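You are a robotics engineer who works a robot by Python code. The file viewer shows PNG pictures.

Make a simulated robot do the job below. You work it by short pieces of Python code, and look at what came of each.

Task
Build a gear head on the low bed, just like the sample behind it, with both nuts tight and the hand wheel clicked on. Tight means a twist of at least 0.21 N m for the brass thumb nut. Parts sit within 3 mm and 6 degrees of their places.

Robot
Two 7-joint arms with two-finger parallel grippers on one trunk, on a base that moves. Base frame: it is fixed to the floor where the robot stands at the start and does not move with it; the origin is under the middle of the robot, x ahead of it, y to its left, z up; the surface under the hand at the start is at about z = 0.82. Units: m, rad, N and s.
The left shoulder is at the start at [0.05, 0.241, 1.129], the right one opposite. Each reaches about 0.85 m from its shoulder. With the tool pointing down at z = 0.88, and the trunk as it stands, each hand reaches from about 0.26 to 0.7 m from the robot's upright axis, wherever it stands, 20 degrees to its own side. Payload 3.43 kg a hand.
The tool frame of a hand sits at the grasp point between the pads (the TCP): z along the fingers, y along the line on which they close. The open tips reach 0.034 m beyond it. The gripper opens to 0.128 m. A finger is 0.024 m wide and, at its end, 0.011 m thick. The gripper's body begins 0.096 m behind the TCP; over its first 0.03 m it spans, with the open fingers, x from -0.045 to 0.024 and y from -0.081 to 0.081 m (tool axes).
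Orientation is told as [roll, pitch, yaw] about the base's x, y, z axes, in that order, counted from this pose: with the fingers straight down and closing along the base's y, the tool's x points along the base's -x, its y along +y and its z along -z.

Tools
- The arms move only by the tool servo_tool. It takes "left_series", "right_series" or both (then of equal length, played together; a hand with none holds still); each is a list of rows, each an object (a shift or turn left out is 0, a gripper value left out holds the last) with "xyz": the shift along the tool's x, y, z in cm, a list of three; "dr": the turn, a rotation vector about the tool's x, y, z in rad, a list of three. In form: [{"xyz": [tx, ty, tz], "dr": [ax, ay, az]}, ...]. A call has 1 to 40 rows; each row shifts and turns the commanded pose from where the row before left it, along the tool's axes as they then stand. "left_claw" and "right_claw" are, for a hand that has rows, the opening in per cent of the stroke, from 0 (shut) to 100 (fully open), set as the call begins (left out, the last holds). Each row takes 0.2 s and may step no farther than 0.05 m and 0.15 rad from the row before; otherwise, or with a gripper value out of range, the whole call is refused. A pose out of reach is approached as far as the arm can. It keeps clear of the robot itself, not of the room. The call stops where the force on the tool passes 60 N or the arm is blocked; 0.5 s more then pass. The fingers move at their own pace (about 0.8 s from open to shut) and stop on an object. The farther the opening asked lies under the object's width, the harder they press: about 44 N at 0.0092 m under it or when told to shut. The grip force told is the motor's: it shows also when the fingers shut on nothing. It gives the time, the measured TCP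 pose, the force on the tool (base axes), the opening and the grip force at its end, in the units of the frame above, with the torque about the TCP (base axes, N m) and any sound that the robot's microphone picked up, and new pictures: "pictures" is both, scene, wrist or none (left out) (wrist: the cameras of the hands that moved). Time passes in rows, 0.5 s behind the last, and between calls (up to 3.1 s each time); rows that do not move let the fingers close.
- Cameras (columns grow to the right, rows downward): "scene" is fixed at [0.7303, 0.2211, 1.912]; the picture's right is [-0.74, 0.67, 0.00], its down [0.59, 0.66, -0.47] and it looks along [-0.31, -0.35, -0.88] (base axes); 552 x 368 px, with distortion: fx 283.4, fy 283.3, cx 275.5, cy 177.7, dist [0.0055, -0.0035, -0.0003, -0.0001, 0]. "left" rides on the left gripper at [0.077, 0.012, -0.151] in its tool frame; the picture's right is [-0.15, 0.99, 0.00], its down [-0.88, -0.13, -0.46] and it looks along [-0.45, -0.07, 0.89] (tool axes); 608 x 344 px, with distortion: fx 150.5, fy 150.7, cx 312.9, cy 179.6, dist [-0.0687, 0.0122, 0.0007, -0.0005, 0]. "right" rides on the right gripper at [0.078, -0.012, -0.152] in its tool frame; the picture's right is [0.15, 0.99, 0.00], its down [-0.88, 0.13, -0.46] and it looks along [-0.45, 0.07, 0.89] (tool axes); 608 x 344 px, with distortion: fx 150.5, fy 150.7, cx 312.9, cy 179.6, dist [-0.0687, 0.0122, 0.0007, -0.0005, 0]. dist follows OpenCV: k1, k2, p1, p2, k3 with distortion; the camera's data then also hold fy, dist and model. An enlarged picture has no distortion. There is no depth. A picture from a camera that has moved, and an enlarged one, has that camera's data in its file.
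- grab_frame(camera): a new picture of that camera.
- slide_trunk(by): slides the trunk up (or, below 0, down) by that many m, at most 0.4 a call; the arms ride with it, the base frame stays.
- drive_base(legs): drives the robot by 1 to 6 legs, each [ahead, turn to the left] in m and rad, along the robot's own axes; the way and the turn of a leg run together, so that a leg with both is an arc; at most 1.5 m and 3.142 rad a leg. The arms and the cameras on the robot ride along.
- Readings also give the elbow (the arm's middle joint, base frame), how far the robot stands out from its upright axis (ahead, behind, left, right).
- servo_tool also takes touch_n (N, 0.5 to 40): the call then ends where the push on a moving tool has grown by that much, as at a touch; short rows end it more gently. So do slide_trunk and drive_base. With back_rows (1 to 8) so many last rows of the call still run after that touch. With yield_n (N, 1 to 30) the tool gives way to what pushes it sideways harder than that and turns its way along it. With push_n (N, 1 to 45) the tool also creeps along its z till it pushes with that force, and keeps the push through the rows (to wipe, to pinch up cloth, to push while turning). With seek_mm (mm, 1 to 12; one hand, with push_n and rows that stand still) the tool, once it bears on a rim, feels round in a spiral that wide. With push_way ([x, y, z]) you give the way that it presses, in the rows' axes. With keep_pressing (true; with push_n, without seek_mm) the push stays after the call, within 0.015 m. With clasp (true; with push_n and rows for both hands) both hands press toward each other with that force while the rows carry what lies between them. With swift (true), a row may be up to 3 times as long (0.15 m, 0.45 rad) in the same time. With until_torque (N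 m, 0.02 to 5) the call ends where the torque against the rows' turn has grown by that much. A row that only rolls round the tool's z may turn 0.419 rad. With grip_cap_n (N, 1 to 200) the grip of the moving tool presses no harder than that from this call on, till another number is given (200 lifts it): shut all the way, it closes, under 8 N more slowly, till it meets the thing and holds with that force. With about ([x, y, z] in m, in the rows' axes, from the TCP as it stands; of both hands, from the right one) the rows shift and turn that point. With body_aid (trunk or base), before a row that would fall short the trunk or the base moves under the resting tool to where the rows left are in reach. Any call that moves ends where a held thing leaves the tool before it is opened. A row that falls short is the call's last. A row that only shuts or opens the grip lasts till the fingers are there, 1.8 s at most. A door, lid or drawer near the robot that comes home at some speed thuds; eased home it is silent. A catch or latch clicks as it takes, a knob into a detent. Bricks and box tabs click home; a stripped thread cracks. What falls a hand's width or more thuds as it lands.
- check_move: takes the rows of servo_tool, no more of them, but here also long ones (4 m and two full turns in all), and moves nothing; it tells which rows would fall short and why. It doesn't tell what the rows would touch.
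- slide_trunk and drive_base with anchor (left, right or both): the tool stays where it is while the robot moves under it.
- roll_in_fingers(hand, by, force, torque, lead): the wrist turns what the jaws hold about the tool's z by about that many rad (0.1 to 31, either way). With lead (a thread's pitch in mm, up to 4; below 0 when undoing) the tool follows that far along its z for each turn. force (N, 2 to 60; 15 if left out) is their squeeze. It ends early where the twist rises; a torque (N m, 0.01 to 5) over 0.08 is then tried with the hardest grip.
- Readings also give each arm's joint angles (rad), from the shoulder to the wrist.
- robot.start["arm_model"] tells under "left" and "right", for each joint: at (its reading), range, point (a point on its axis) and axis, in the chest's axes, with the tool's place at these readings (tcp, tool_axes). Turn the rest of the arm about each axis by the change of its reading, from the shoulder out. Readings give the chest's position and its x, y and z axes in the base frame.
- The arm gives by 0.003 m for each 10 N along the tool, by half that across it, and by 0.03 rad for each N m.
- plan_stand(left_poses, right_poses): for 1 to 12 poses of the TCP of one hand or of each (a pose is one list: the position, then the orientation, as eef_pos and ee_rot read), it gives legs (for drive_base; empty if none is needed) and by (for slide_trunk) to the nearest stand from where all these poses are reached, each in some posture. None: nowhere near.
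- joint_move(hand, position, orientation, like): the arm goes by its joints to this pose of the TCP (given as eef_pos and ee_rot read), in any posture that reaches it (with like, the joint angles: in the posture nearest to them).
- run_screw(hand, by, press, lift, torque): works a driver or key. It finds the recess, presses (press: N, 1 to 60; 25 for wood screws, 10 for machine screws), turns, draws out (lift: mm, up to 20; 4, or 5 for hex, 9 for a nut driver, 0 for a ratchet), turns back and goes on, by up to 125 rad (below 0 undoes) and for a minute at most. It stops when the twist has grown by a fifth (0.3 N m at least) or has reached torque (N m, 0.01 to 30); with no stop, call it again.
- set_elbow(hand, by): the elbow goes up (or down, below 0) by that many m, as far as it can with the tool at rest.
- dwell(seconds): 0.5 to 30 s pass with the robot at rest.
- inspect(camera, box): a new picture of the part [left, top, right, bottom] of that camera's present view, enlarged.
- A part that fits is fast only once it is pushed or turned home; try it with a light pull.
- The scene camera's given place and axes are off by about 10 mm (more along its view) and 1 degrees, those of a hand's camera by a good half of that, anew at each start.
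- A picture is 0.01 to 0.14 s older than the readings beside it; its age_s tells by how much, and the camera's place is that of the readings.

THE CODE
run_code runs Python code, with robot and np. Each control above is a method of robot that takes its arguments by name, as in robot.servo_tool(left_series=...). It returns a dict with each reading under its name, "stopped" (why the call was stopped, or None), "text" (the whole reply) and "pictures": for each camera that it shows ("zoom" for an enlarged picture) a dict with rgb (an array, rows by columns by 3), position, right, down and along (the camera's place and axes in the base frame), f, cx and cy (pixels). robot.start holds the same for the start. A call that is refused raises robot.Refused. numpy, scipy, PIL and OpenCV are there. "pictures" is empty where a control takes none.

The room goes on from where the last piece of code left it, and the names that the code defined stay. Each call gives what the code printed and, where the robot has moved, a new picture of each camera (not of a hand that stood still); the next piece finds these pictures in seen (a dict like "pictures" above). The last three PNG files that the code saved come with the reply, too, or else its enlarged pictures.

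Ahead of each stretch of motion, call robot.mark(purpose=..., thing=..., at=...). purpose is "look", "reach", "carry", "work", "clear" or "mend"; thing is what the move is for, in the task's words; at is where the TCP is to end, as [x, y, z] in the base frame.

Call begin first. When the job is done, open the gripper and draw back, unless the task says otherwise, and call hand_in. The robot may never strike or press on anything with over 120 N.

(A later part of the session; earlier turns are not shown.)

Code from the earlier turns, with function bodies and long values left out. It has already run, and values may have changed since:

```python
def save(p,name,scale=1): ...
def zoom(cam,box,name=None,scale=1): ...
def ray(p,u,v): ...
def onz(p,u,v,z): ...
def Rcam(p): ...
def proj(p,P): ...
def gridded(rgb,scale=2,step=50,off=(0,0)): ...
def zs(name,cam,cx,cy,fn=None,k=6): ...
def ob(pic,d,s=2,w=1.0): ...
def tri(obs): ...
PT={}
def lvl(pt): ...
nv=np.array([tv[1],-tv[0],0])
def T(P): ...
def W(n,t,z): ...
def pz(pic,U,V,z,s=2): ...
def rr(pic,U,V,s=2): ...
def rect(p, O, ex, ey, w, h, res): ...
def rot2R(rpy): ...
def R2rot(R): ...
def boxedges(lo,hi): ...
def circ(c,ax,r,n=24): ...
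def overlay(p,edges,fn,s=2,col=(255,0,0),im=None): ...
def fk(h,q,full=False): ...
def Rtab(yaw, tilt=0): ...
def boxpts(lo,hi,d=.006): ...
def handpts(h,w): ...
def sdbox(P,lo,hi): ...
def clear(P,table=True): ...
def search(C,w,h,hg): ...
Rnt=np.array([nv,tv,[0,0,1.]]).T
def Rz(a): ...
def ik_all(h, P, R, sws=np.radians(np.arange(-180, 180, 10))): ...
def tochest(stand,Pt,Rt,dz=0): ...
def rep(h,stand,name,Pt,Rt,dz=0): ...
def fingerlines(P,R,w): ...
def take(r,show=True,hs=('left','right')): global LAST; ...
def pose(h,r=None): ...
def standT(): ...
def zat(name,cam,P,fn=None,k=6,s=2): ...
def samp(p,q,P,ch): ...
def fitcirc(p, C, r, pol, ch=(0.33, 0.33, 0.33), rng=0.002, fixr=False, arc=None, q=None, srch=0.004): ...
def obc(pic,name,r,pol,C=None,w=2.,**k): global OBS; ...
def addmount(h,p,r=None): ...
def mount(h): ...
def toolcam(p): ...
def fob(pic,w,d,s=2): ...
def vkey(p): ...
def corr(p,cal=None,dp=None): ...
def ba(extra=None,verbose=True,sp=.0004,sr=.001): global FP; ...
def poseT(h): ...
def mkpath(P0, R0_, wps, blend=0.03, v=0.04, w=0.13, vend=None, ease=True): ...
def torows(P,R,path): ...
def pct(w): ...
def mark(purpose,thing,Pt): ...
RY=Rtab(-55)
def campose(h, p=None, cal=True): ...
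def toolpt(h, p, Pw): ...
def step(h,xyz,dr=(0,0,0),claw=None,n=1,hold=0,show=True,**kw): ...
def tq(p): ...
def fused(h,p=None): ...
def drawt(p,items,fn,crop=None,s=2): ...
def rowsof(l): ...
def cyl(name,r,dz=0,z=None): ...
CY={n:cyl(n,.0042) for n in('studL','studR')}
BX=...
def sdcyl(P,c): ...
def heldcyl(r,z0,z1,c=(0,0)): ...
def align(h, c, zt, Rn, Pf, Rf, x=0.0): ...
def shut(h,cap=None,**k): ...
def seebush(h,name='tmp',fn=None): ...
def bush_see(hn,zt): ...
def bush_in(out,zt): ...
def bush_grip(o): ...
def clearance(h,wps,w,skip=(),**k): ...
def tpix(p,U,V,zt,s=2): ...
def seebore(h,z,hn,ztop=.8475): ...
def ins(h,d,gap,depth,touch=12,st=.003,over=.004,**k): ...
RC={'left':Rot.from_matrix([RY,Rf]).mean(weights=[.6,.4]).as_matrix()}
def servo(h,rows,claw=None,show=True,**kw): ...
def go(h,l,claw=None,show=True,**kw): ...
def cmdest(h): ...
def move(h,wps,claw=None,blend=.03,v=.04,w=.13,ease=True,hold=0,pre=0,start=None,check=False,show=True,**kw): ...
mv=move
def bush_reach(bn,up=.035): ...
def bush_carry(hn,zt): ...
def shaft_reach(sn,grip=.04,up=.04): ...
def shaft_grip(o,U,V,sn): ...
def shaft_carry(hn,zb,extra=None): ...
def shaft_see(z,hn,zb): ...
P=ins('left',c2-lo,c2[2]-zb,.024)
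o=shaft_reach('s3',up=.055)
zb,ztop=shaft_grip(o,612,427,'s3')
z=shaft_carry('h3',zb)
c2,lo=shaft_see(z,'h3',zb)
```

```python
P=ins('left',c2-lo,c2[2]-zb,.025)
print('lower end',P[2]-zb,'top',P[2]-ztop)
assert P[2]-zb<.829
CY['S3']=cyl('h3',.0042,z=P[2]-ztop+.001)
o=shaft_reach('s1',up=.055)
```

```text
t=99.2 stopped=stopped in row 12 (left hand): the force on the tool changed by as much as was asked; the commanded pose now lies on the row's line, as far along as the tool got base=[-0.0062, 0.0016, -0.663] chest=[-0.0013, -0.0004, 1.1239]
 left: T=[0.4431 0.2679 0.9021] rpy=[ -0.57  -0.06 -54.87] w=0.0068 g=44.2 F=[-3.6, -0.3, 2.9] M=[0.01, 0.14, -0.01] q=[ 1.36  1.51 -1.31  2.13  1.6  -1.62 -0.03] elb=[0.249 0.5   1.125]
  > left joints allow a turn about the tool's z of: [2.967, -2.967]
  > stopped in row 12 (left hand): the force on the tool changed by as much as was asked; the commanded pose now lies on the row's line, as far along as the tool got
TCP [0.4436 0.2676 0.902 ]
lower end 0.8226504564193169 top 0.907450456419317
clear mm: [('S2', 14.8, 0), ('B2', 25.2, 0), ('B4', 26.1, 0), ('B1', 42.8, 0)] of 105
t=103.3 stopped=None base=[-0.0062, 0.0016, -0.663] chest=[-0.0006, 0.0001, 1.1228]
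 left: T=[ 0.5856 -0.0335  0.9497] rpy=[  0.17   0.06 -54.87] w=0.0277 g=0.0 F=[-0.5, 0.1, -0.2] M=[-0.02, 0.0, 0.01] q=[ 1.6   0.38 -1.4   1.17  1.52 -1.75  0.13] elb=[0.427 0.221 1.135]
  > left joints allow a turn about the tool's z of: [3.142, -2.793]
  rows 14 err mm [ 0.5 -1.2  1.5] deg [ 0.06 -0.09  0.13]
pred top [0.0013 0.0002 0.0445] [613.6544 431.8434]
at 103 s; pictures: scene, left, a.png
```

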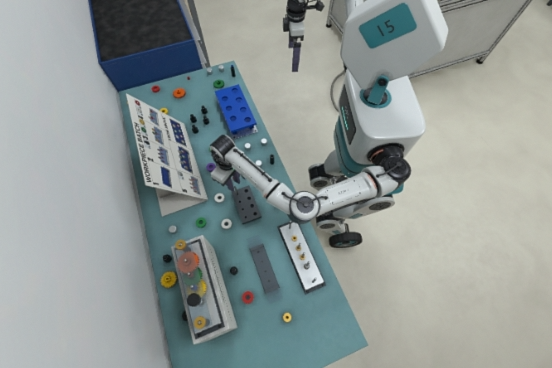

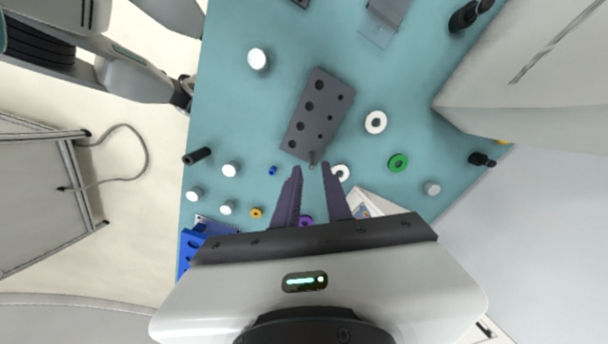

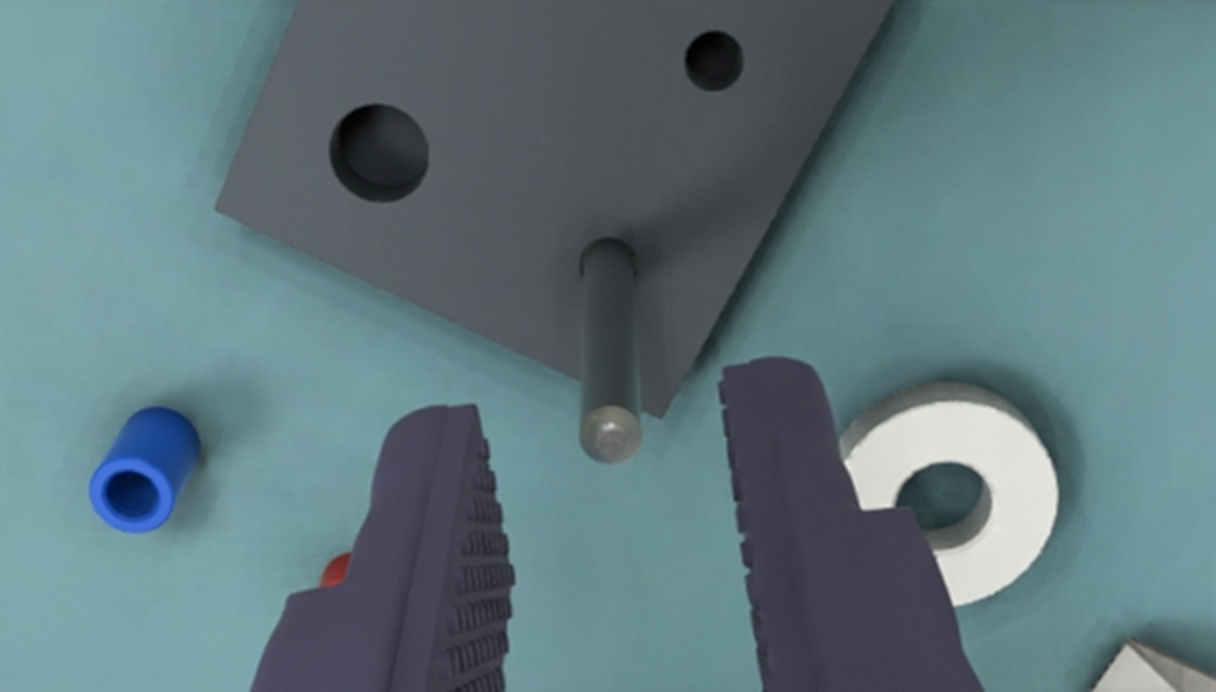

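```python
zg1=zat('gap1','left',W(.89,.08,.83),'b.png',k=5)
ob('sh_s1',dict(blue1=(131,495),k1=(215,209),k2=(662,419)))
zb,ztop=shaft_grip(o,611,438,'s1')
z=shaft_carry('h4',zb);c2,lo=shaft_see(z,'h4',zb)
```

```text
top [ 0.0005 -0.0003  0.0445]
t=105.4 stopped=None base=[-0.0062, 0.0016, -0.663] chest=[0.0004, -0.0004, 1.1286]
 left: T=[ 0.5853 -0.0301  0.9001] rpy=[ -0.23  -0.29 -54.93] w=0.0068 g=43.8 F=[-2.8, -0.5, 0.7] M=[-0.05, 0.13, 0.0] q=[ 1.5   0.4  -1.42  1.2   1.47 -1.66  0.13] elb=[0.43  0.227 1.111]
  > left_mean force: [-0.92, -0.29, -0.11]
  > right_mean force: [-0.11, -0.08, -0.21]
  > left joints allow a turn about the tool's z of: [3.142, -2.793]
clear mm: [('B4', 16.1, 96), ('S3', 17.0, 96), ('studR', 22.8, 90), ('plate', 23.5, 96)] of 96
t=108.5 stopped=None base=[-0.0062, 0.0016, -0.663] chest=[-0.0006, 0.0007, 1.1296]
 left: T=[0.4418 0.2298 0.9419] rpy=[ -0.11  -0.06 -54.76] w=0.0068 g=44.0 F=[-0.3, -0.4, 0.0] M=[0.0, -0.01, 0.01] q=[ 1.46  1.39 -1.28  2.15  1.65 -1.73  0.11] elb=[0.284 0.475 1.128]
  > left joints allow a turn about the tool's z of: [2.967, -2.793]
  rows 13 err mm [ 0.6  0.3 -0.6] deg [-0.06  0.02  0.19]
pred [ 0.0002 -0.0006  0.0942] bore [ 0.0007 -0.0012  0.0942] 0.81 low [-0.0016 -0.0003  0.0768] 1.0
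at 108 s; pictures: scene, left, b.png, a.png
```

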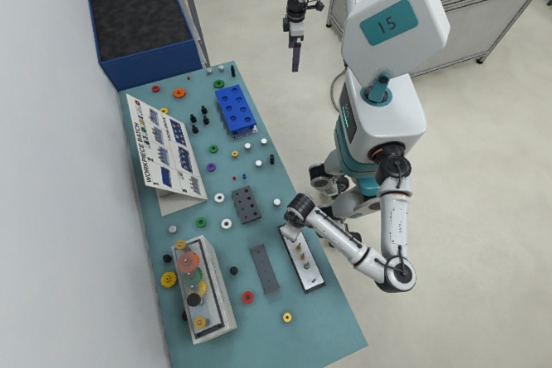

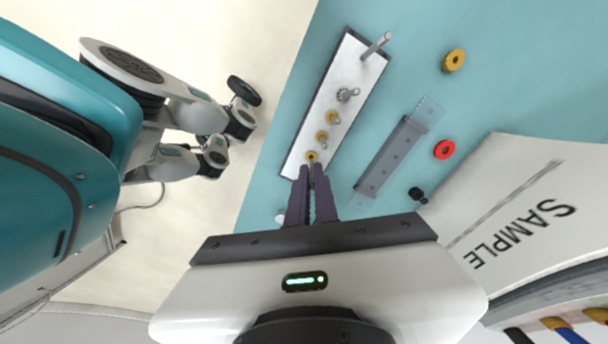

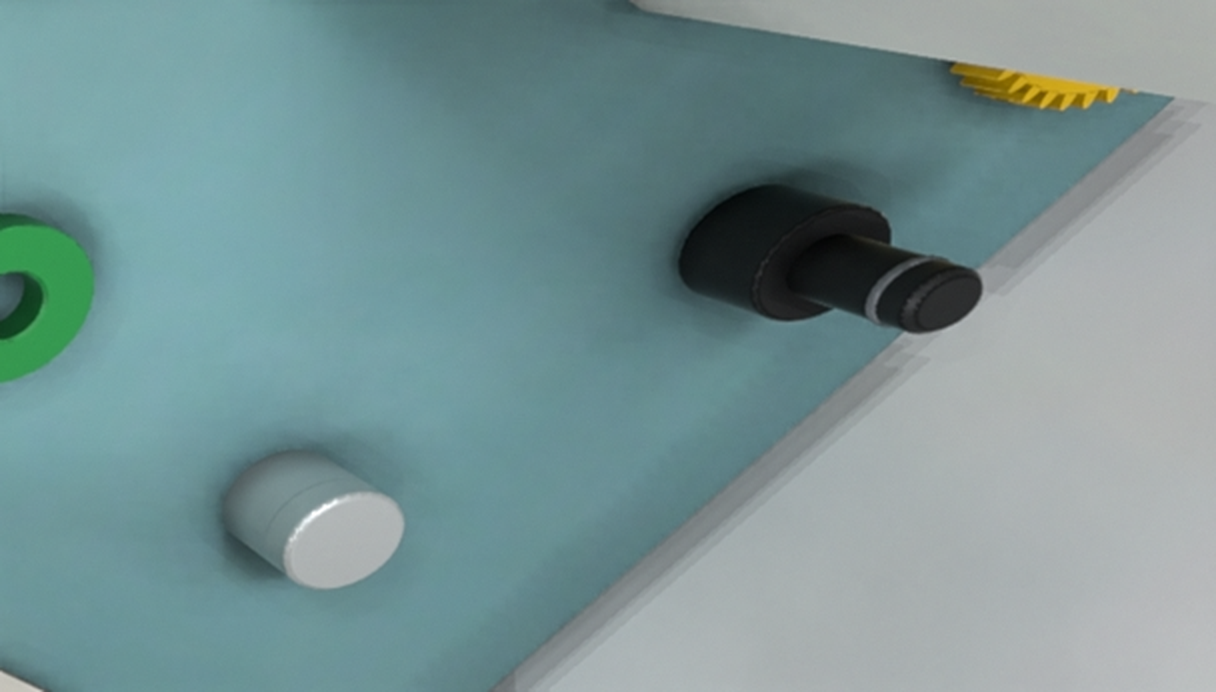

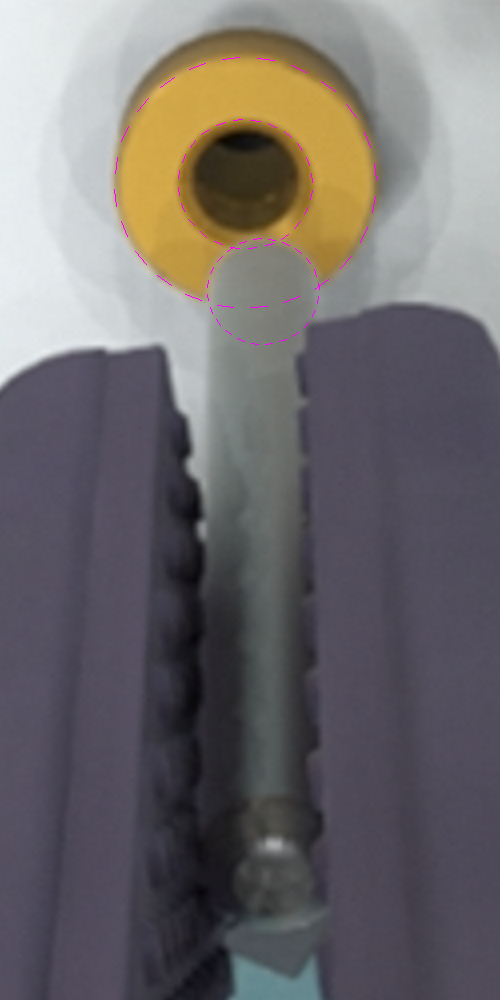

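```python
P=ins('left',c2-lo,c2[2]-zb,.025)
print('lower end',P[2]-zb,'top',P[2]-ztop)
assert P[2]-zb<.829
CY['S4']=cyl('h4',.0042,z=P[2]-ztop+.001)
def reach(h,name,thing,Rn,w,via,bl,gap=.008,fn='a.png',v=.04,pre=1,minc=.004,skip=()):
    b=T(PT[name]);zt=b[2]+.034+gap
    wps=via+[([b[0],b[1],zt+.03],Rn),([b[0],b[1],zt],Rn)]
    if clearance(h,wps,w,blend=bl,skip=('plate',name)+skip)<minc: return
    mark('reach',thing,[b[0],b[1],b[2]+.02])
    mv(h,wps,claw=pct(w),pre=pre,blend=bl,v=v)
    z=zat('at_'+name,h,PT[name],fn);addmount(h,z)
    Pf,Rf=fused(h,z);ht=Rf.T@(b-Pf);print('pred top',ht,(proj(tq(z),ht)+.5)*2-.5)
    return z,Pf,Rf,ht
P=fused('left')[0]
o=reach('left','blue1','blue sleeve',RY,.028,[(P+[0,0,.065],None),([.49,.15,.975],None),([.525,-.06,.935],None)],[.02,.04,.05,.02])
BL=(-1,-.5,1.5)
c,r_,f,e=fitcirc(o[0],o[3],.0042,1,ch=(0,.3,.7),q=tq(o[0]),srch=.002,rng=.001);print(c,r_,f)
c3,r3,f,e=fitcirc(o[0],c,.006,1,ch=(1,0,0),q=tq(o[0]),srch=0,rng=.001);print(c3,r3,f)
```

```text
t=111.3 stopped=None base=[-0.0062, 0.0016, -0.663] chest=[0.0003, 0.0003, 1.1299]
 left: T=[0.4404 0.2301 0.9021] rpy=[  0.52  -0.34 -54.87] w=0.0068 g=44.9 F=[2.7, 1.6, 9.9] M=[0.07, -0.13, -0.01] q=[ 1.36  1.41 -1.33  2.18  1.56 -1.62  0.12] elb=[0.279 0.487 1.121]
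  > left joints allow a turn about the tool's z of: [2.967, -2.793]
TCP [0.4401 0.2299 0.9013]
lower end 0.8224873788290927 top 0.9072873788290928
clear mm: [('studR', 12.8, 19), ('S3', 14.2, 0), ('red1', 24.0, 109), ('B3', 25.5, 0)] of 109
t=115.4 stopped=None base=[-0.0062, 0.0016, -0.663] chest=[-0.0, -0.0005, 1.1278]
 left: T=[ 0.5261 -0.0998  0.8828] rpy=[  0.    -0.11 -55.33] w=0.0281 g=0.1 F=[0.1, 0.0, -0.7] M=[-0.01, 0.01, 0.01] q=[ 1.46  0.26 -1.42  1.28  1.43 -1.66  0.34] elb=[0.427 0.185 1.095]
  > left joints allow a turn about the tool's z of: [3.316, -2.618]
  rows 14 err mm [-4.5  0.8 -1. ] deg [-0.04 -0.05 -0.36]
pred top [-0.0032  0.0033  0.041 ] [606.9261 351.2551]
[-0.0026  0.0026  0.041 ] 0.0043157162204660515 1.0
[-0.0028  0.0026  0.041 ] 0.006968953074966369 0.7916666666666666
at 115 s; pictures: scene, left, a.png
```

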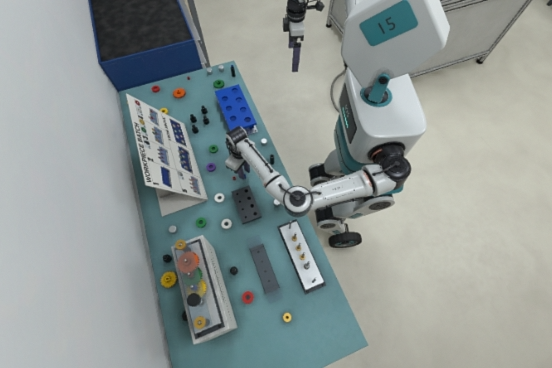

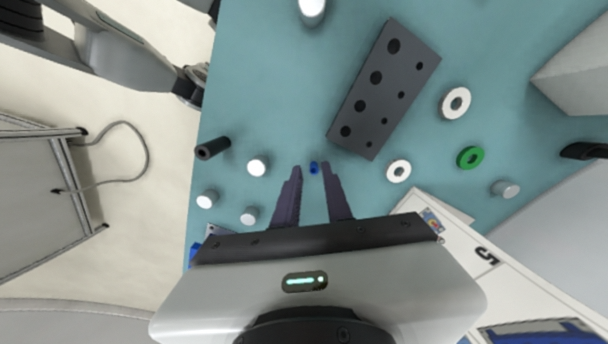

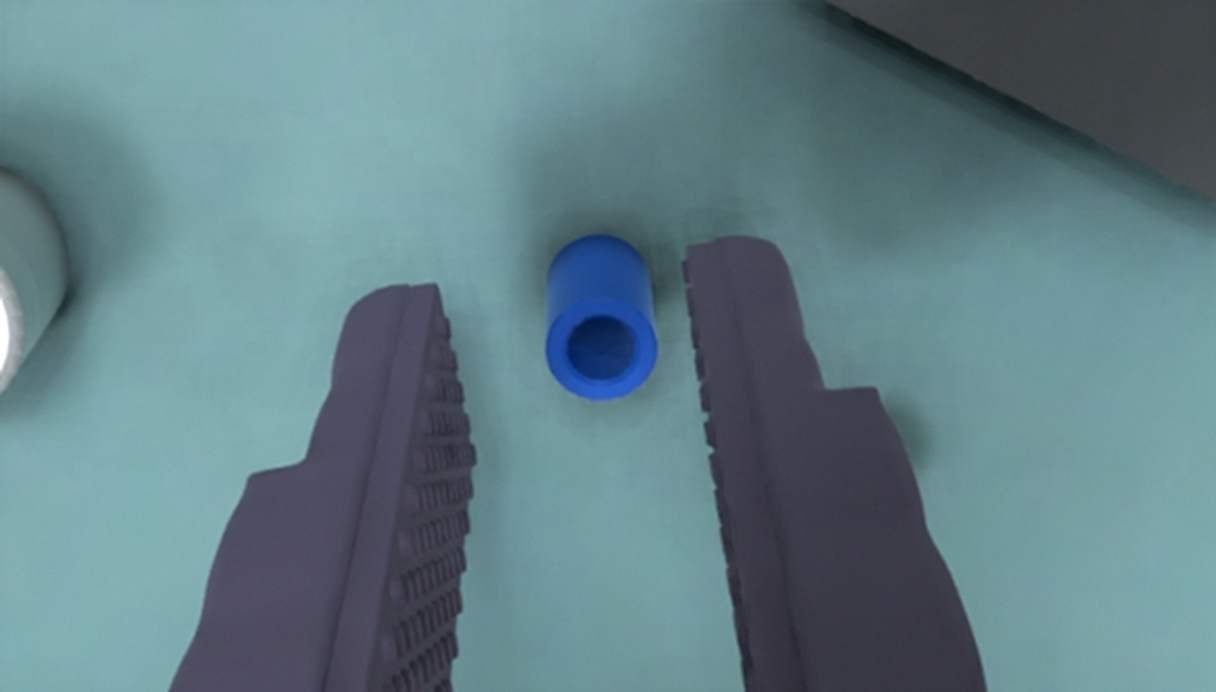

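```python
def grip(h,o,c,zt,Rn,name=None,v=.015,cap=None):
    z,Pf,Rf,ht=o
    move(h,[(align(h,c,zt,Rn,Pf,Rf),Rn)],start=(Pf,RC[h]),v=v,show=False)
    shut(h,cap);Pg=fused(h)[0]
    if name: CY.pop(name,None)
    return Pg[2]-(Pf[2]-c[2])
def carry(h,thing,tgt,ztop,zb,Rn,via,bl,w,held,gap=.024,skip=(),zseat=None,v=.04,fn='a.png',minc=.005):
    tg=np.array([tgt[0],tgt[1],ztop+gap+zb]);wps=via+[(tg+[0,0,.018],Rn),(tg,Rn)]
    if clearance(h,wps,w,held=held,blend=bl,skip=('table',)+skip)<minc: return
    mark('carry',thing,[tg[0],tg[1],zseat or tg[2]])
    mv(h,wps,blend=bl,v=v)
    P,R=poseT(h);z=zat('tmp',h,Rnt@(P+R@[0,0,zb+.005]),fn);addmount(h,z)
    Pf,Rf=fused(h,z);ht=Rf.T@(np.array([tgt[0],tgt[1],ztop])-Pf);print('pred target',ht,(proj(tq(z),ht)+.5)*2-.5)
    return z,Pf,Rf,ht
zt=grip('left',o,c,.018,RY,'blue1');zb=zt+.024;print(zt)
P=fused('left')[0];ZS=.9075
o=carry('left','blue sleeve',T(PT['h4']),ZS,zb,RY,[(P+[0,0,.05],None),([.49,.10,.99],None)],[.03,.08,.02],.014,heldcyl(.007,zt,zb),zseat=.8475+zb)
cs,r_,f,e=fitcirc(o[0],[0,0,zt],.0043,1,ch=(0,.3,.7),q=tq(o[0]),srch=.002,rng=.001);print('sleeve',cs,r_,f)
```

```text
t=117.3 stopped=None base=[-0.0062, 0.0016, -0.663] chest=[-0.0, -0.0005, 1.1278]
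 left: T=[ 0.5325 -0.1016  0.8602] rpy=[  0.    -0.11 -55.22] w=0.0128 g=43.2 F=[-0.6, 0.4, 0.2] M=[-0.02, -0.01, 0.01] q=[ 1.42  0.25 -1.43  1.23  1.4  -1.62  0.31] elb=[0.427 0.18  1.084]
  > left_mean force: [0.09, 0.47, -0.1]
  > right_mean force: [0.22, -0.06, -0.17]
  > left joints allow a turn about the tool's z of: [3.316, -2.793]
0.018486107940500096
clear mm: [('red1', 14.3, 0), ('S4', 23.4, 102), ('studR', 27.9, 88), ('block', 28.7, 1)] of 102
t=120.3 stopped=None base=[-0.0062, 0.0016, -0.663] chest=[-0.0, -0.0005, 1.1281]
 left: T=[0.442  0.229  0.9747] rpy=[ -0.06  -0.06 -54.93] w=0.0128 g=43.7 F=[-0.3, -0.5, 0.2] M=[0.0, -0.02, -0.01] q=[ 1.57  1.37 -1.28  2.12  1.73 -1.82  0.12] elb=[0.286 0.477 1.135]
  > left joints allow a turn about the tool's z of: [3.142, -2.793]
  rows 13 err mm [1.1 0.2 0.5] deg [-0.06  0.06  0.1 ]
pred target [ 0.0005 -0.0009  0.067 ] [605.803  290.1246]
sleeve [ 0.002  -0.      0.0185] 0.00439490477180803 1.0
at 120 s; pictures: scene, left, a.png
```

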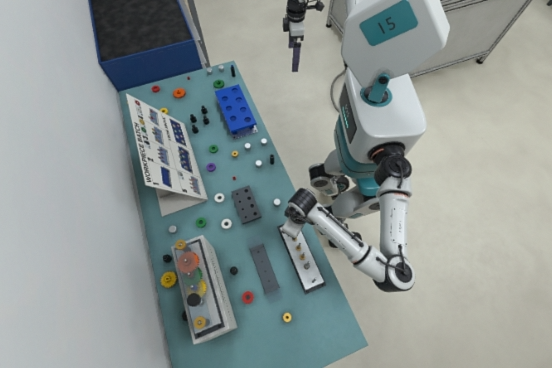

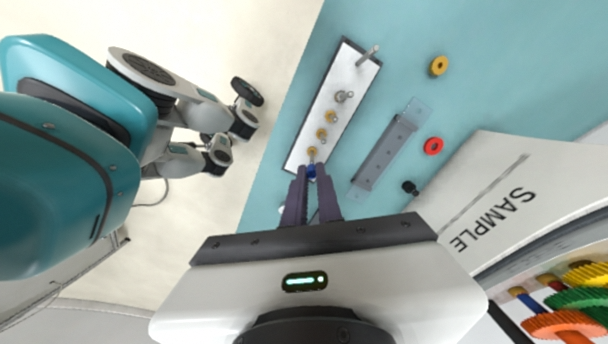

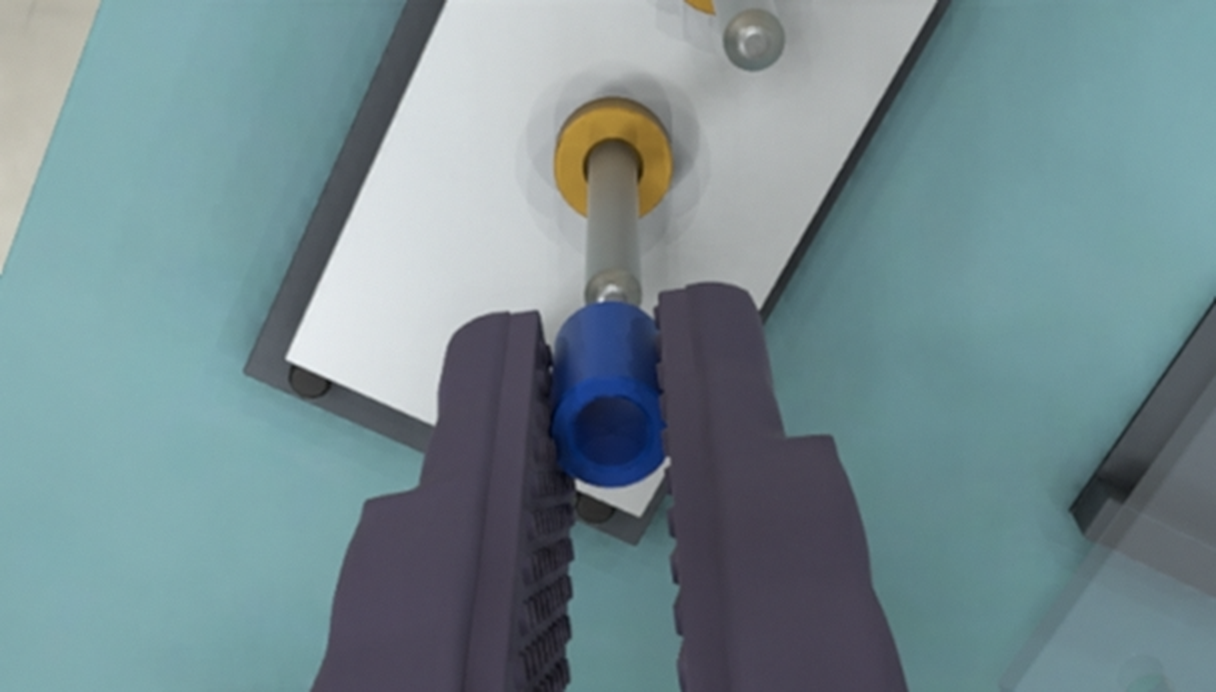

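```python
z,Pf,Rf,ht=o
a=tpix(z,614,299,ht[2]);lo=tpix(z,607,302,zb)-[.007,0,0];print(a,lo)
d=a-(cs+lo)/2;print(d)
P=ins('left',d,ht[2]-zb,.06,st=.005,touch=10,over=.002)
print('sleeve bottom',P[2]-zb)
```

```text
[-0.001  0.     0.067] [0.0011 0.0004 0.0425]
[-0.0025 -0.0002  0.0365]
t=124.2 stopped=None base=[-0.0062, 0.0016, -0.663] chest=[-0.0, -0.0005, 1.1281]
 left: T=[0.4423 0.2277 0.8872] rpy=[ -0.17  -0.17 -54.93] w=0.0128 g=44.2 F=[0.1, 0.3, 1.5] M=[-0.01, 0.02, -0.01] q=[ 1.37  1.4  -1.38  2.16  1.54 -1.59  0.11] elb=[0.282 0.481 1.118]
  > left joints allow a turn about the tool's z of: [2.967, -2.793]
TCP [0.4428 0.2268 0.8874]
sleeve bottom 0.8449064142131414
at 124 s; pictures: scene, left
```

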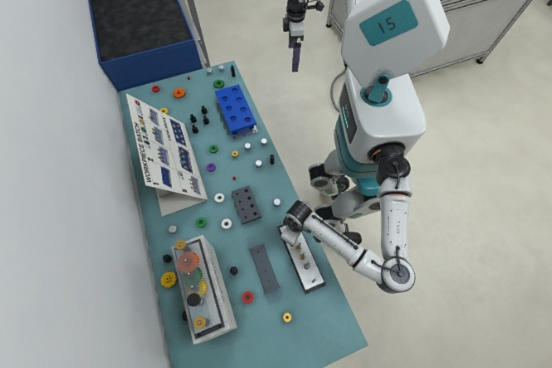

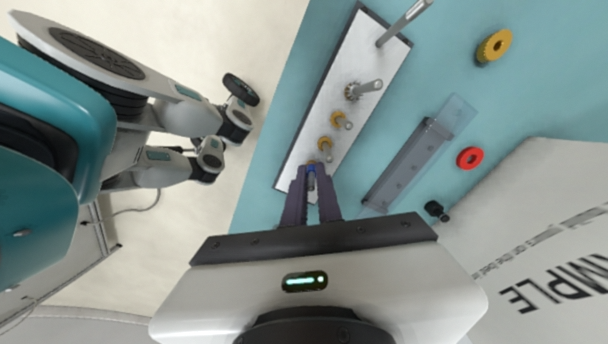

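```python
CY['L4']=cyl('h4',.007,z=.87)
P=fused('left')[0]
o=reach('left','red1','red sleeve',RY,.028,[(P+[0,0,.08],None),([.49,.15,.975],None),([.56,-.07,.925],None)],[.02,.04,.05,.02],gap=.01)
c,r_,f,e=fitcirc(o[0],o[3],.0043,1,ch=(1,0,0),q=tq(o[0]),srch=.002,rng=.001);print(c,r_,f)
c3,r3,f,e=fitcirc(o[0],c,.007,1,ch=(0,1,0),q=tq(o[0]),srch=0,rng=.001);print(c3,r3,f)
```

```text
clear mm: [('studR', 13.5, 21), ('B3', 16.0, 0), ('S3', 18.3, 0), ('table', 22.1, 118)] of 118
t=128.1 stopped=None base=[-0.0062, 0.0016, -0.663] chest=[-0.0, -0.0005, 1.1282]
 left: T=[ 0.5746 -0.1116  0.8737] rpy=[ -0.06  -0.06 -54.93] w=0.0277 g=0.2 F=[-0.6, -0.3, 0.5] M=[-0.02, 0.01, -0.01] q=[ 1.5   0.15 -1.49  0.96  1.47 -1.58  0.15] elb=[0.42  0.148 1.107]
  > left joints allow a turn about the tool's z of: [3.142, -2.793]
  rows 15 err mm [ 1.7  0.2 -1.1] deg [-0.08  0.02  0.14]
pred top [ 0.0008 -0.0015  0.0429] [612.6332 345.7236]
[ 0.001  -0.0015  0.0429] 0.004243569163216927 0.9722222222222222
[ 0.001  -0.0016  0.0429] 0.006901679642986215 0.7777777777777778
at 128 s; pictures: scene, left, a.png
```

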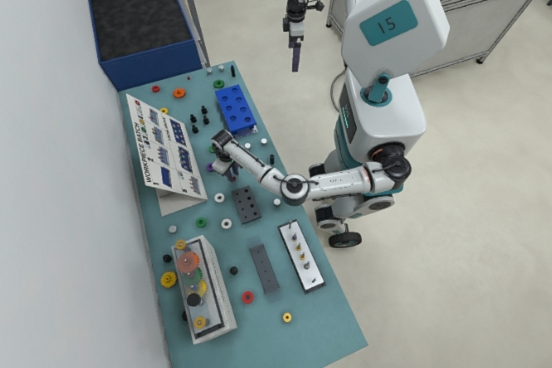

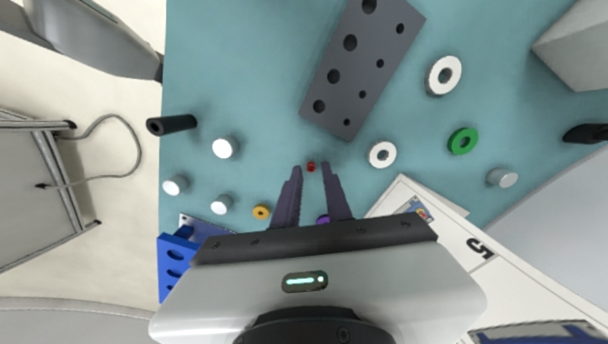

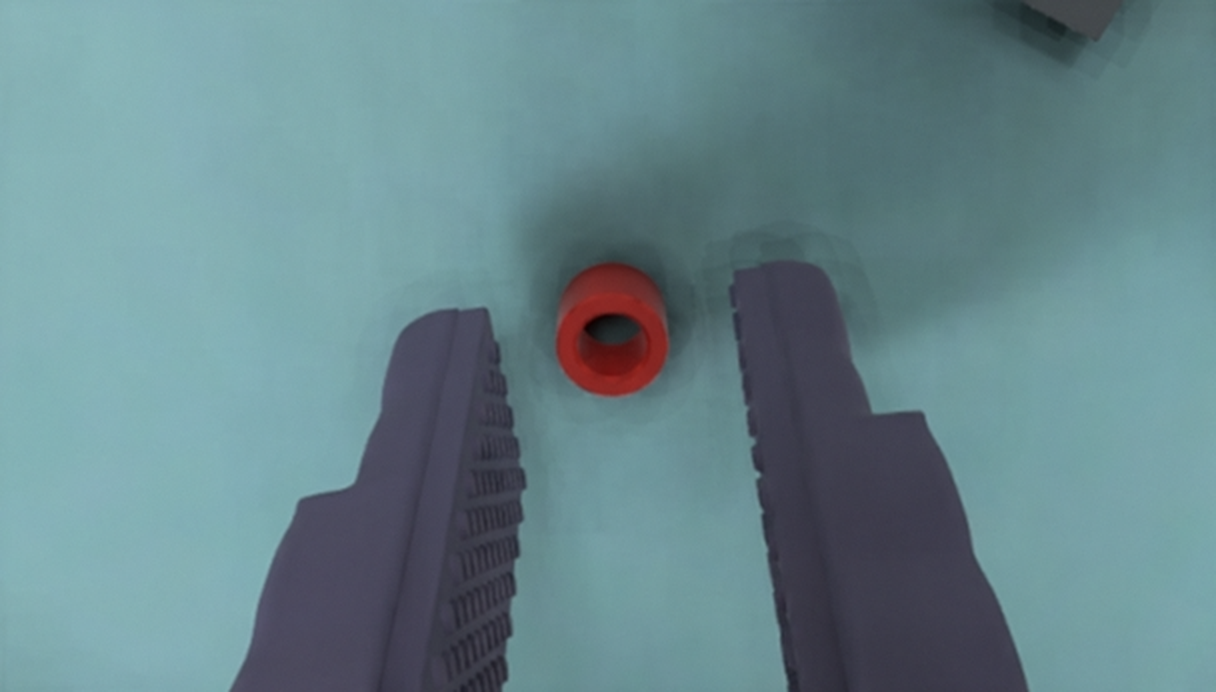

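```python
ZT=.8193;BX['table']=([.35,-.8,0],[.97,.64,ZT])
zt=grip('left',o,c,.026,RY,'red1');zb=zt+.011;print(zt)
P=fused('left')[0]
o=carry('left','red sleeve',T(PT['h3']),ZS,zb,RY,[(P+[0,0,.05],None),([.49,.13,.99],None)],[.03,.08,.02],.014,heldcyl(.007,zt,zb),zseat=.8475+zb)
cs,r_,f,e=fitcirc(o[0],[0,0,zt],.0043,1,ch=(1,0,0),q=tq(o[0]),srch=.002,rng=.001);print('sleeve',cs,r_,f)
```

```text
t=129.9 stopped=None base=[-0.0062, 0.0016, -0.663] chest=[-0.0, -0.0005, 1.1282]
 left: T=[ 0.572  -0.1122  0.8567] rpy=[ -0.06  -0.11 -54.76] w=0.0125 g=44.0 F=[-0.1, 0.6, 1.3] M=[-0.03, 0.0, 0.01] q=[ 1.46  0.16 -1.5   0.97  1.45 -1.56  0.16] elb=[0.423 0.149 1.098]
  > left_mean force: [-0.06, -0.09, -0.47]
  > right_mean force: [0.12, 0.49, -0.08]
  > left joints allow a turn about the tool's z of: [3.142, -2.793]
0.026373005580889397
clear mm: [('S3', 23.2, 116), ('S2', 28.9, 116), ('S4', 31.1, 116), ('studR', 33.3, 91)] of 116
t=133.1 stopped=None base=[-0.0062, 0.0016, -0.663] chest=[0.0006, -0.0016, 1.127]
 left: T=[0.4427 0.2671 0.9697] rpy=[  0.17   0.23 -55.27] w=0.0125 g=43.9 F=[0.9, 0.5, -0.3] M=[-0.02, 0.02, 0.02] q=[ 1.56  1.48 -1.28  2.11  1.71 -1.81 -0.01] elb=[0.261 0.492 1.13 ]
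  > left joints allow a turn about the tool's z of: [2.967, -2.967]
  rows 14 err mm [ 1.5 -0.9  1. ] deg [ 0.27  0.04 -0.32]
pred target [ 0.0013 -0.0009  0.0624] [604.1686 284.673 ]
sleeve [-0.0009 -0.0001  0.0264] 0.004545337449193767 0.7083333333333334
at 133 s; pictures: scene, left, a.png
```

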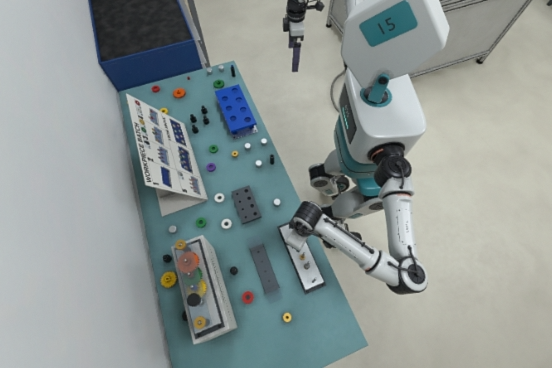

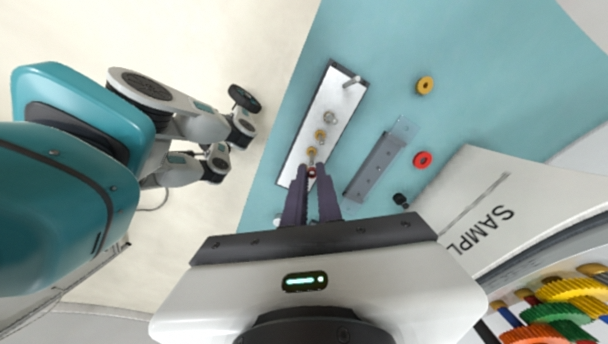

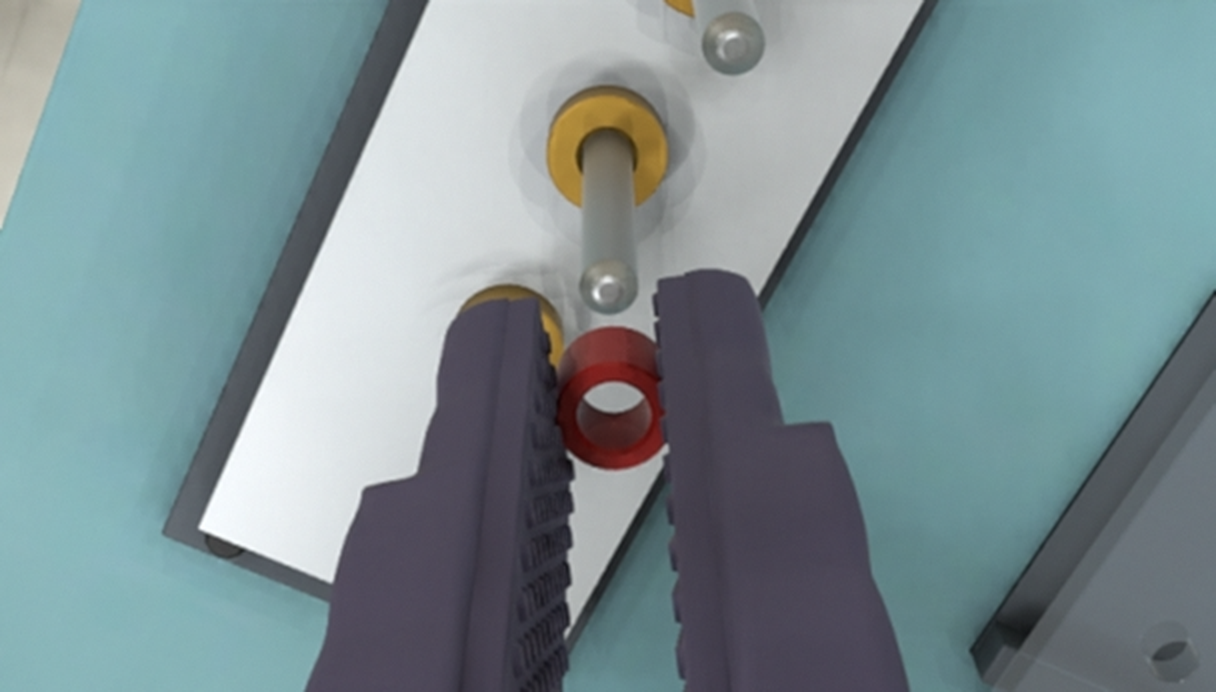

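```python
z,Pf,Rf,ht=o
a=tpix(z,609,291,ht[2]);lo=tpix(z,612,326,zb)-[.007,0,0];print(a,lo)
d=a-(cs+lo)/2;print(d)
P=ins('left',d,ht[2]-zb,.06,st=.005,touch=10,over=.001)
print('sleeve bottom',P[2]-zb);assert P[2]-zb<.851
CY['L3']=cyl('h3',.007,z=.859)
P=fused('left')[0]
o=reach('left','tubeA','black pillar',RY,.034,[(P+[0,0,.09],None),([.43,.13,.985],None)],[.025,.06,.025],gap=.008)
c,r_,f,e=fitcirc(o[0],o[3],.0044,1,ch=(.33,.33,.33),q=tq(o[0]),srch=.002,rng=.001);print(c,r_,f)
c3,r3,f,e=fitcirc(o[0],c,.009,1,ch=(0,1,0),q=tq(o[0]),srch=0,rng=.001);print(c3,r3,f)
```

```text
[ 0.0003 -0.0004  0.0624] [-0.0016  0.0007  0.0374]
[ 0.0016 -0.0007  0.0305]
t=137.0 stopped=None base=[-0.0062, 0.0016, -0.663] chest=[-0.0002, -0.0, 1.1277]
 left: T=[0.4403 0.2694 0.8845] rpy=[ -0.06   0.   -55.45] w=0.0125 g=44.0 F=[-0.9, -2.1, 4.3] M=[-0.05, 0.04, -0.03] q=[ 1.37  1.52 -1.4   2.15  1.55 -1.56 -0.03] elb=[0.246 0.499 1.125]
  > left joints allow a turn about the tool's z of: [2.967, -2.967]
TCP [0.4402 0.2694 0.8843]
sleeve bottom 0.8469165218783696
clear mm: [('B2', 8.2, 0), ('S2', 11.8, 13), ('B4', 14.2, 0), ('L4', 15.5, 2)] of 126
t=141.6 stopped=None base=[-0.0062, 0.0016, -0.663] chest=[-0.0002, -0.0004, 1.1242]
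 left: T=[ 0.3898 -0.1278  0.9162] rpy=[  0.17   0.17 -54.82] w=0.0344 g=0.2 F=[-0.8, -0.3, 0.2] M=[0.02, -0.01, 0.01] q=[ 1.53  0.22 -1.44  1.68  1.55 -1.7   0.8 ] elb=[0.427 0.167 1.113]
  > left joints allow a turn about the tool's z of: [3.665, -2.269]
  rows 16 err mm [-2.1 -1.8  0.1] deg [ 0.2  -0.16  0.14]
pred top [0.0002 0.0026 0.0421] [615.1259 347.7085]
[0.0006 0.0025 0.0421] 0.004368322247003609 1.0
[0.0004 0.0025 0.0421] 0.009976852187661778 0.875
at 142 s; pictures: scene, left, a.png
```

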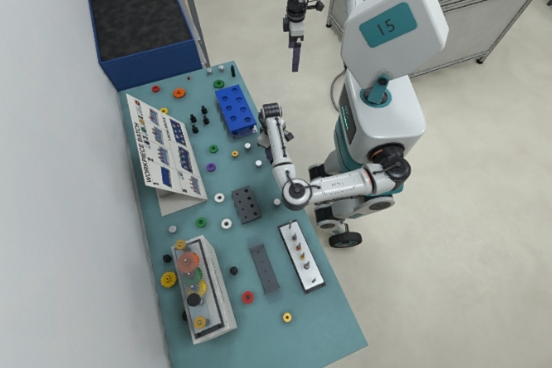

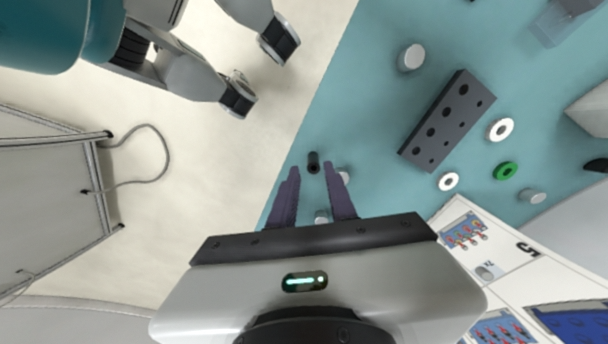

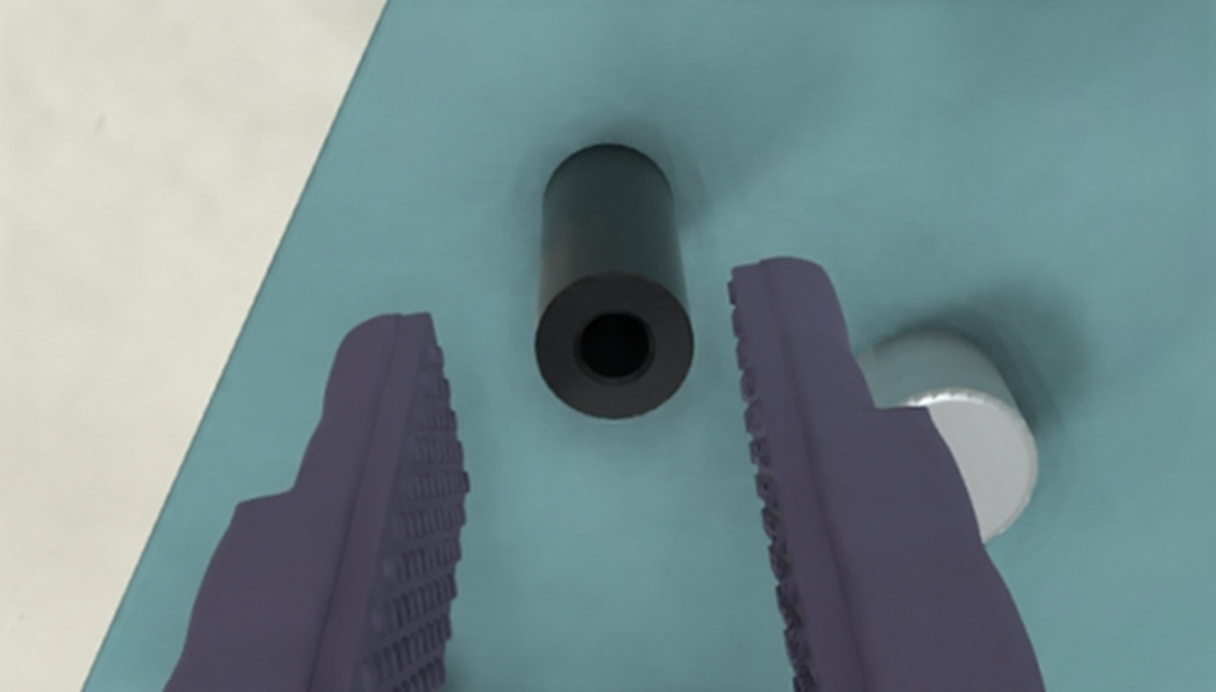

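```python
zt=grip('left',o,c,.008,RY,'tubeA',v=.02);zb=zt+.055;print(zt)
P=fused('left')[0]
o=carry('left','black pillar',T(PT['studL']),.921,zb,RY,[(P+[0,0,.06],None),([.435,.14,1.04],None)],[.04,.1,.02],.02,heldcyl(.01,zt,zb),zseat=.8395+zb,gap=.03,v=.045)
cs,r_,f,e=fitcirc(o[0],[0,0,zt],.0044,1,q=tq(o[0]),srch=.002,rng=.001);print('tube',cs,r_,f)
a0=np.degrees(np.arctan2(nv[1],nv[0]))
lo,r3,f3,_=fitcirc(o[0],[0,0,zb],.01,1,q=tq(o[0]),srch=.002,rng=.0008,fixr=True,arc=(-50-a0,50-a0));print(lo,f3)
```

```text
t=143.4 stopped=None base=[-0.0062, 0.0016, -0.663] chest=[0.0003, -0.0004, 1.128]
 left: T=[ 0.3943 -0.1252  0.8821] rpy=[  0.17   0.06 -54.82] w=0.0181 g=44.2 F=[0.7, 0.8, 2.0] M=[0.01, -0.01, 0.01] q=[ 1.48  0.23 -1.5   1.68  1.48 -1.64  0.79] elb=[0.429 0.174 1.103]
  > left_mean force: [0.0, 0.28, 0.05]
  > right_mean force: [-0.13, 0.05, 0.32]
  > left joints allow a turn about the tool's z of: [3.665, -2.269]
0.007830909217903192
clear mm: [('C4', 22.9, 0), ('studL', 29.9, 150), ('S1', 47.3, 137), ('studR', 49.9, 89)] of 150
t=147.0 stopped=None base=[-0.0062, 0.0016, -0.663] chest=[0.0003, -0.0004, 1.1283]
 left: T=[0.4445 0.4001 1.0103] rpy=[  0.06  -0.29 -55.39] w=0.018 g=44.0 F=[0.3, 0.9, 0.4] M=[0.01, 0.0, 0.01] q=[ 1.58  1.71 -1.19  1.89  1.7  -1.93 -0.46] elb=[0.191 0.518 1.136]
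  > left joints allow a turn about the tool's z of: [2.443, -3.316]
  rows 16 err mm [ 2.7  3.4 -3.7] deg [-0.22 -0.23 -0.36]
pred target [-0.0008 -0.0043  0.0891] [583.7596 308.5706]
tube [0.0004 0.     0.0078] 0.004375013647461145 1.0
[ 0.0001 -0.0002  0.0628] 1.0
at 147 s; pictures: scene, left, a.png
```

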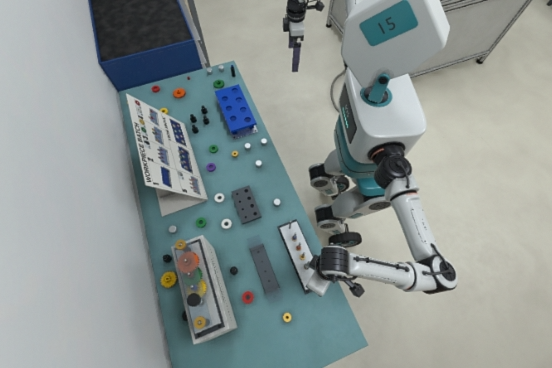

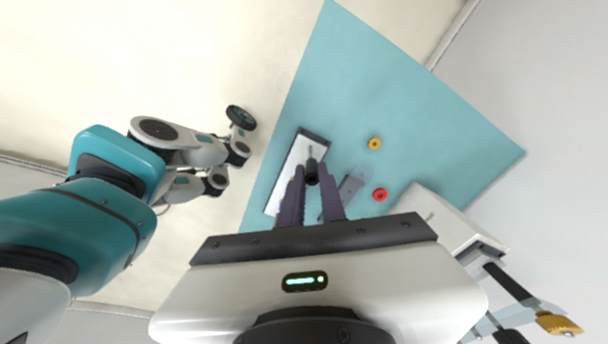

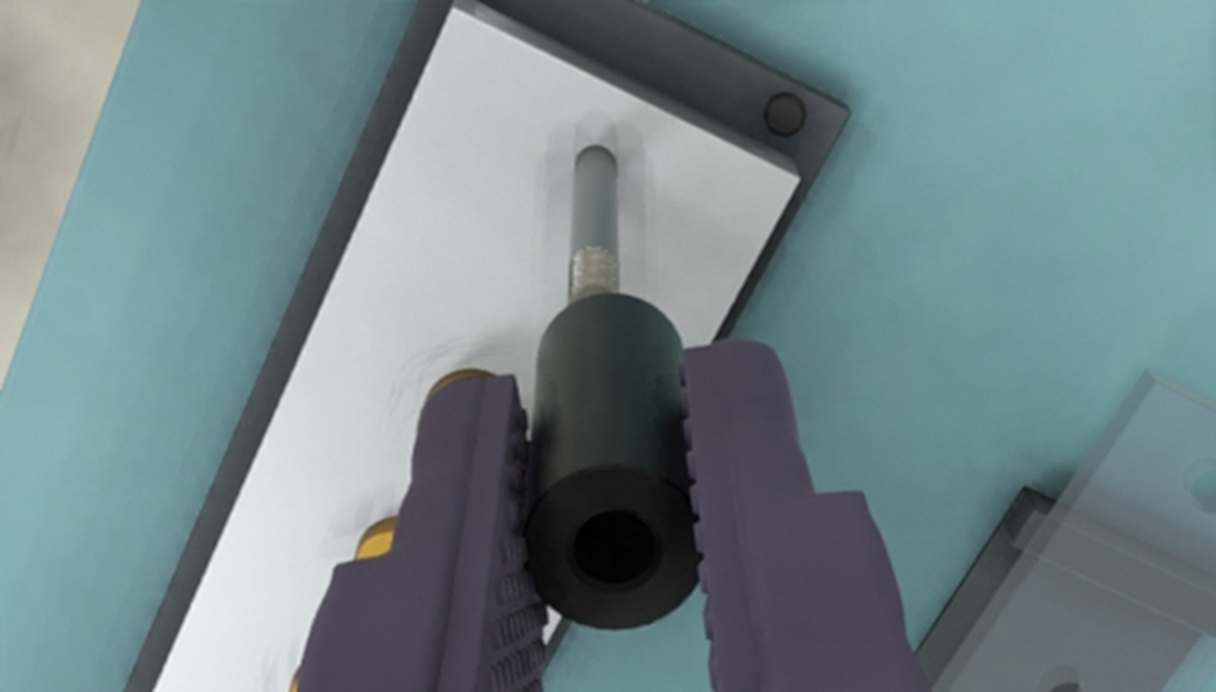

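```python
z,Pf,Rf,ht=o
zt_=Pf[2]-.8395
ba_,r3,f3,_=fitcirc(z,[ht[0],ht[1],zt_],.004,1,q=tq(z),srch=.002,rng=.0008,fixr=True,arc=(-80-a0,80-a0))
up=Rf.T@[0,0,1.];a=ba_+up*(.921-.8395);print(ba_,f3,a,(proj(tq(z),[a,a-up*.012])+.5)*2-.5)
print(T(Rnt@(Pf+Rf@ba_)))
d=a-lo
if abs(proj(tq(z),a-up*.012)[0]*2+.5-594)<3:
    P=ins('left',d,ht[2]-zb,.0815,st=.005,touch=10,over=.001)
    print('tube bottom',P[2]-zb)
```

```text
[-0.0014 -0.003   0.1706] 1.0 [-0.0018 -0.0029  0.0891] [[593.7865 314.1757]
 [594.0234 287.4746]]
[0.4438 0.3968 0.8395]
t=151.8 stopped=None base=[-0.0062, 0.0016, -0.663] chest=[0.0002, -0.0005, 1.1283]
 left: T=[0.4432 0.3957 0.9024] rpy=[  0.06  -0.17 -55.39] w=0.018 g=43.6 F=[0.2, 0.4, -0.1] M=[0.05, -0.02, 0.0] q=[ 1.4   1.78 -1.4   1.97  1.61 -1.56 -0.47] elb=[0.171 0.524 1.139]
  > left joints allow a turn about the tool's z of: [2.443, -3.316]
TCP [0.4436 0.3952 0.9024]
tube bottom 0.8395562970664032
at 152 s; pictures: scene, left
```

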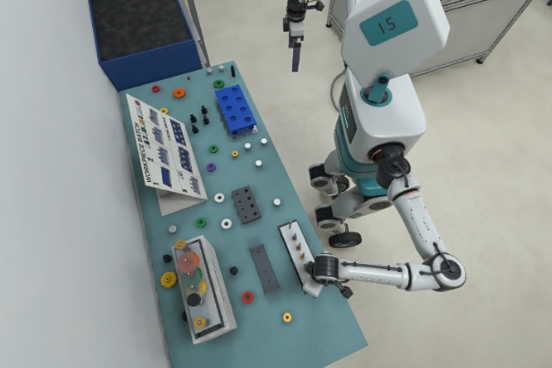

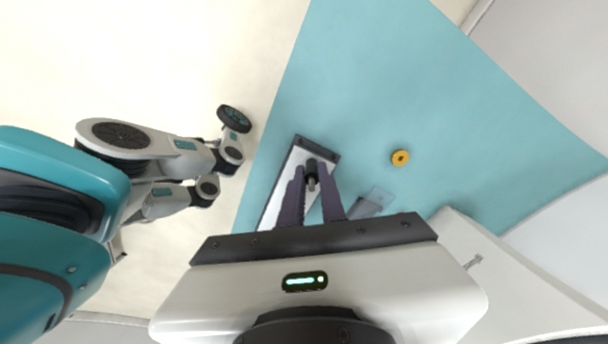

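```python
CY['TL']=cyl('studL',.01,z=.895)
ob('s_smp',dict(pinB=(185,94),yellow=(219,355)));ob('gap1',dict(pinB=(948,299),C7=(345,540)))
z=zs('s_gap','scene',175,225,'a.png')
z=zat('l_ped','left',W(.74,.43,.95),'b.png',k=2.5)
```

```text
at 152 s; pictures: a.png, b.png
```

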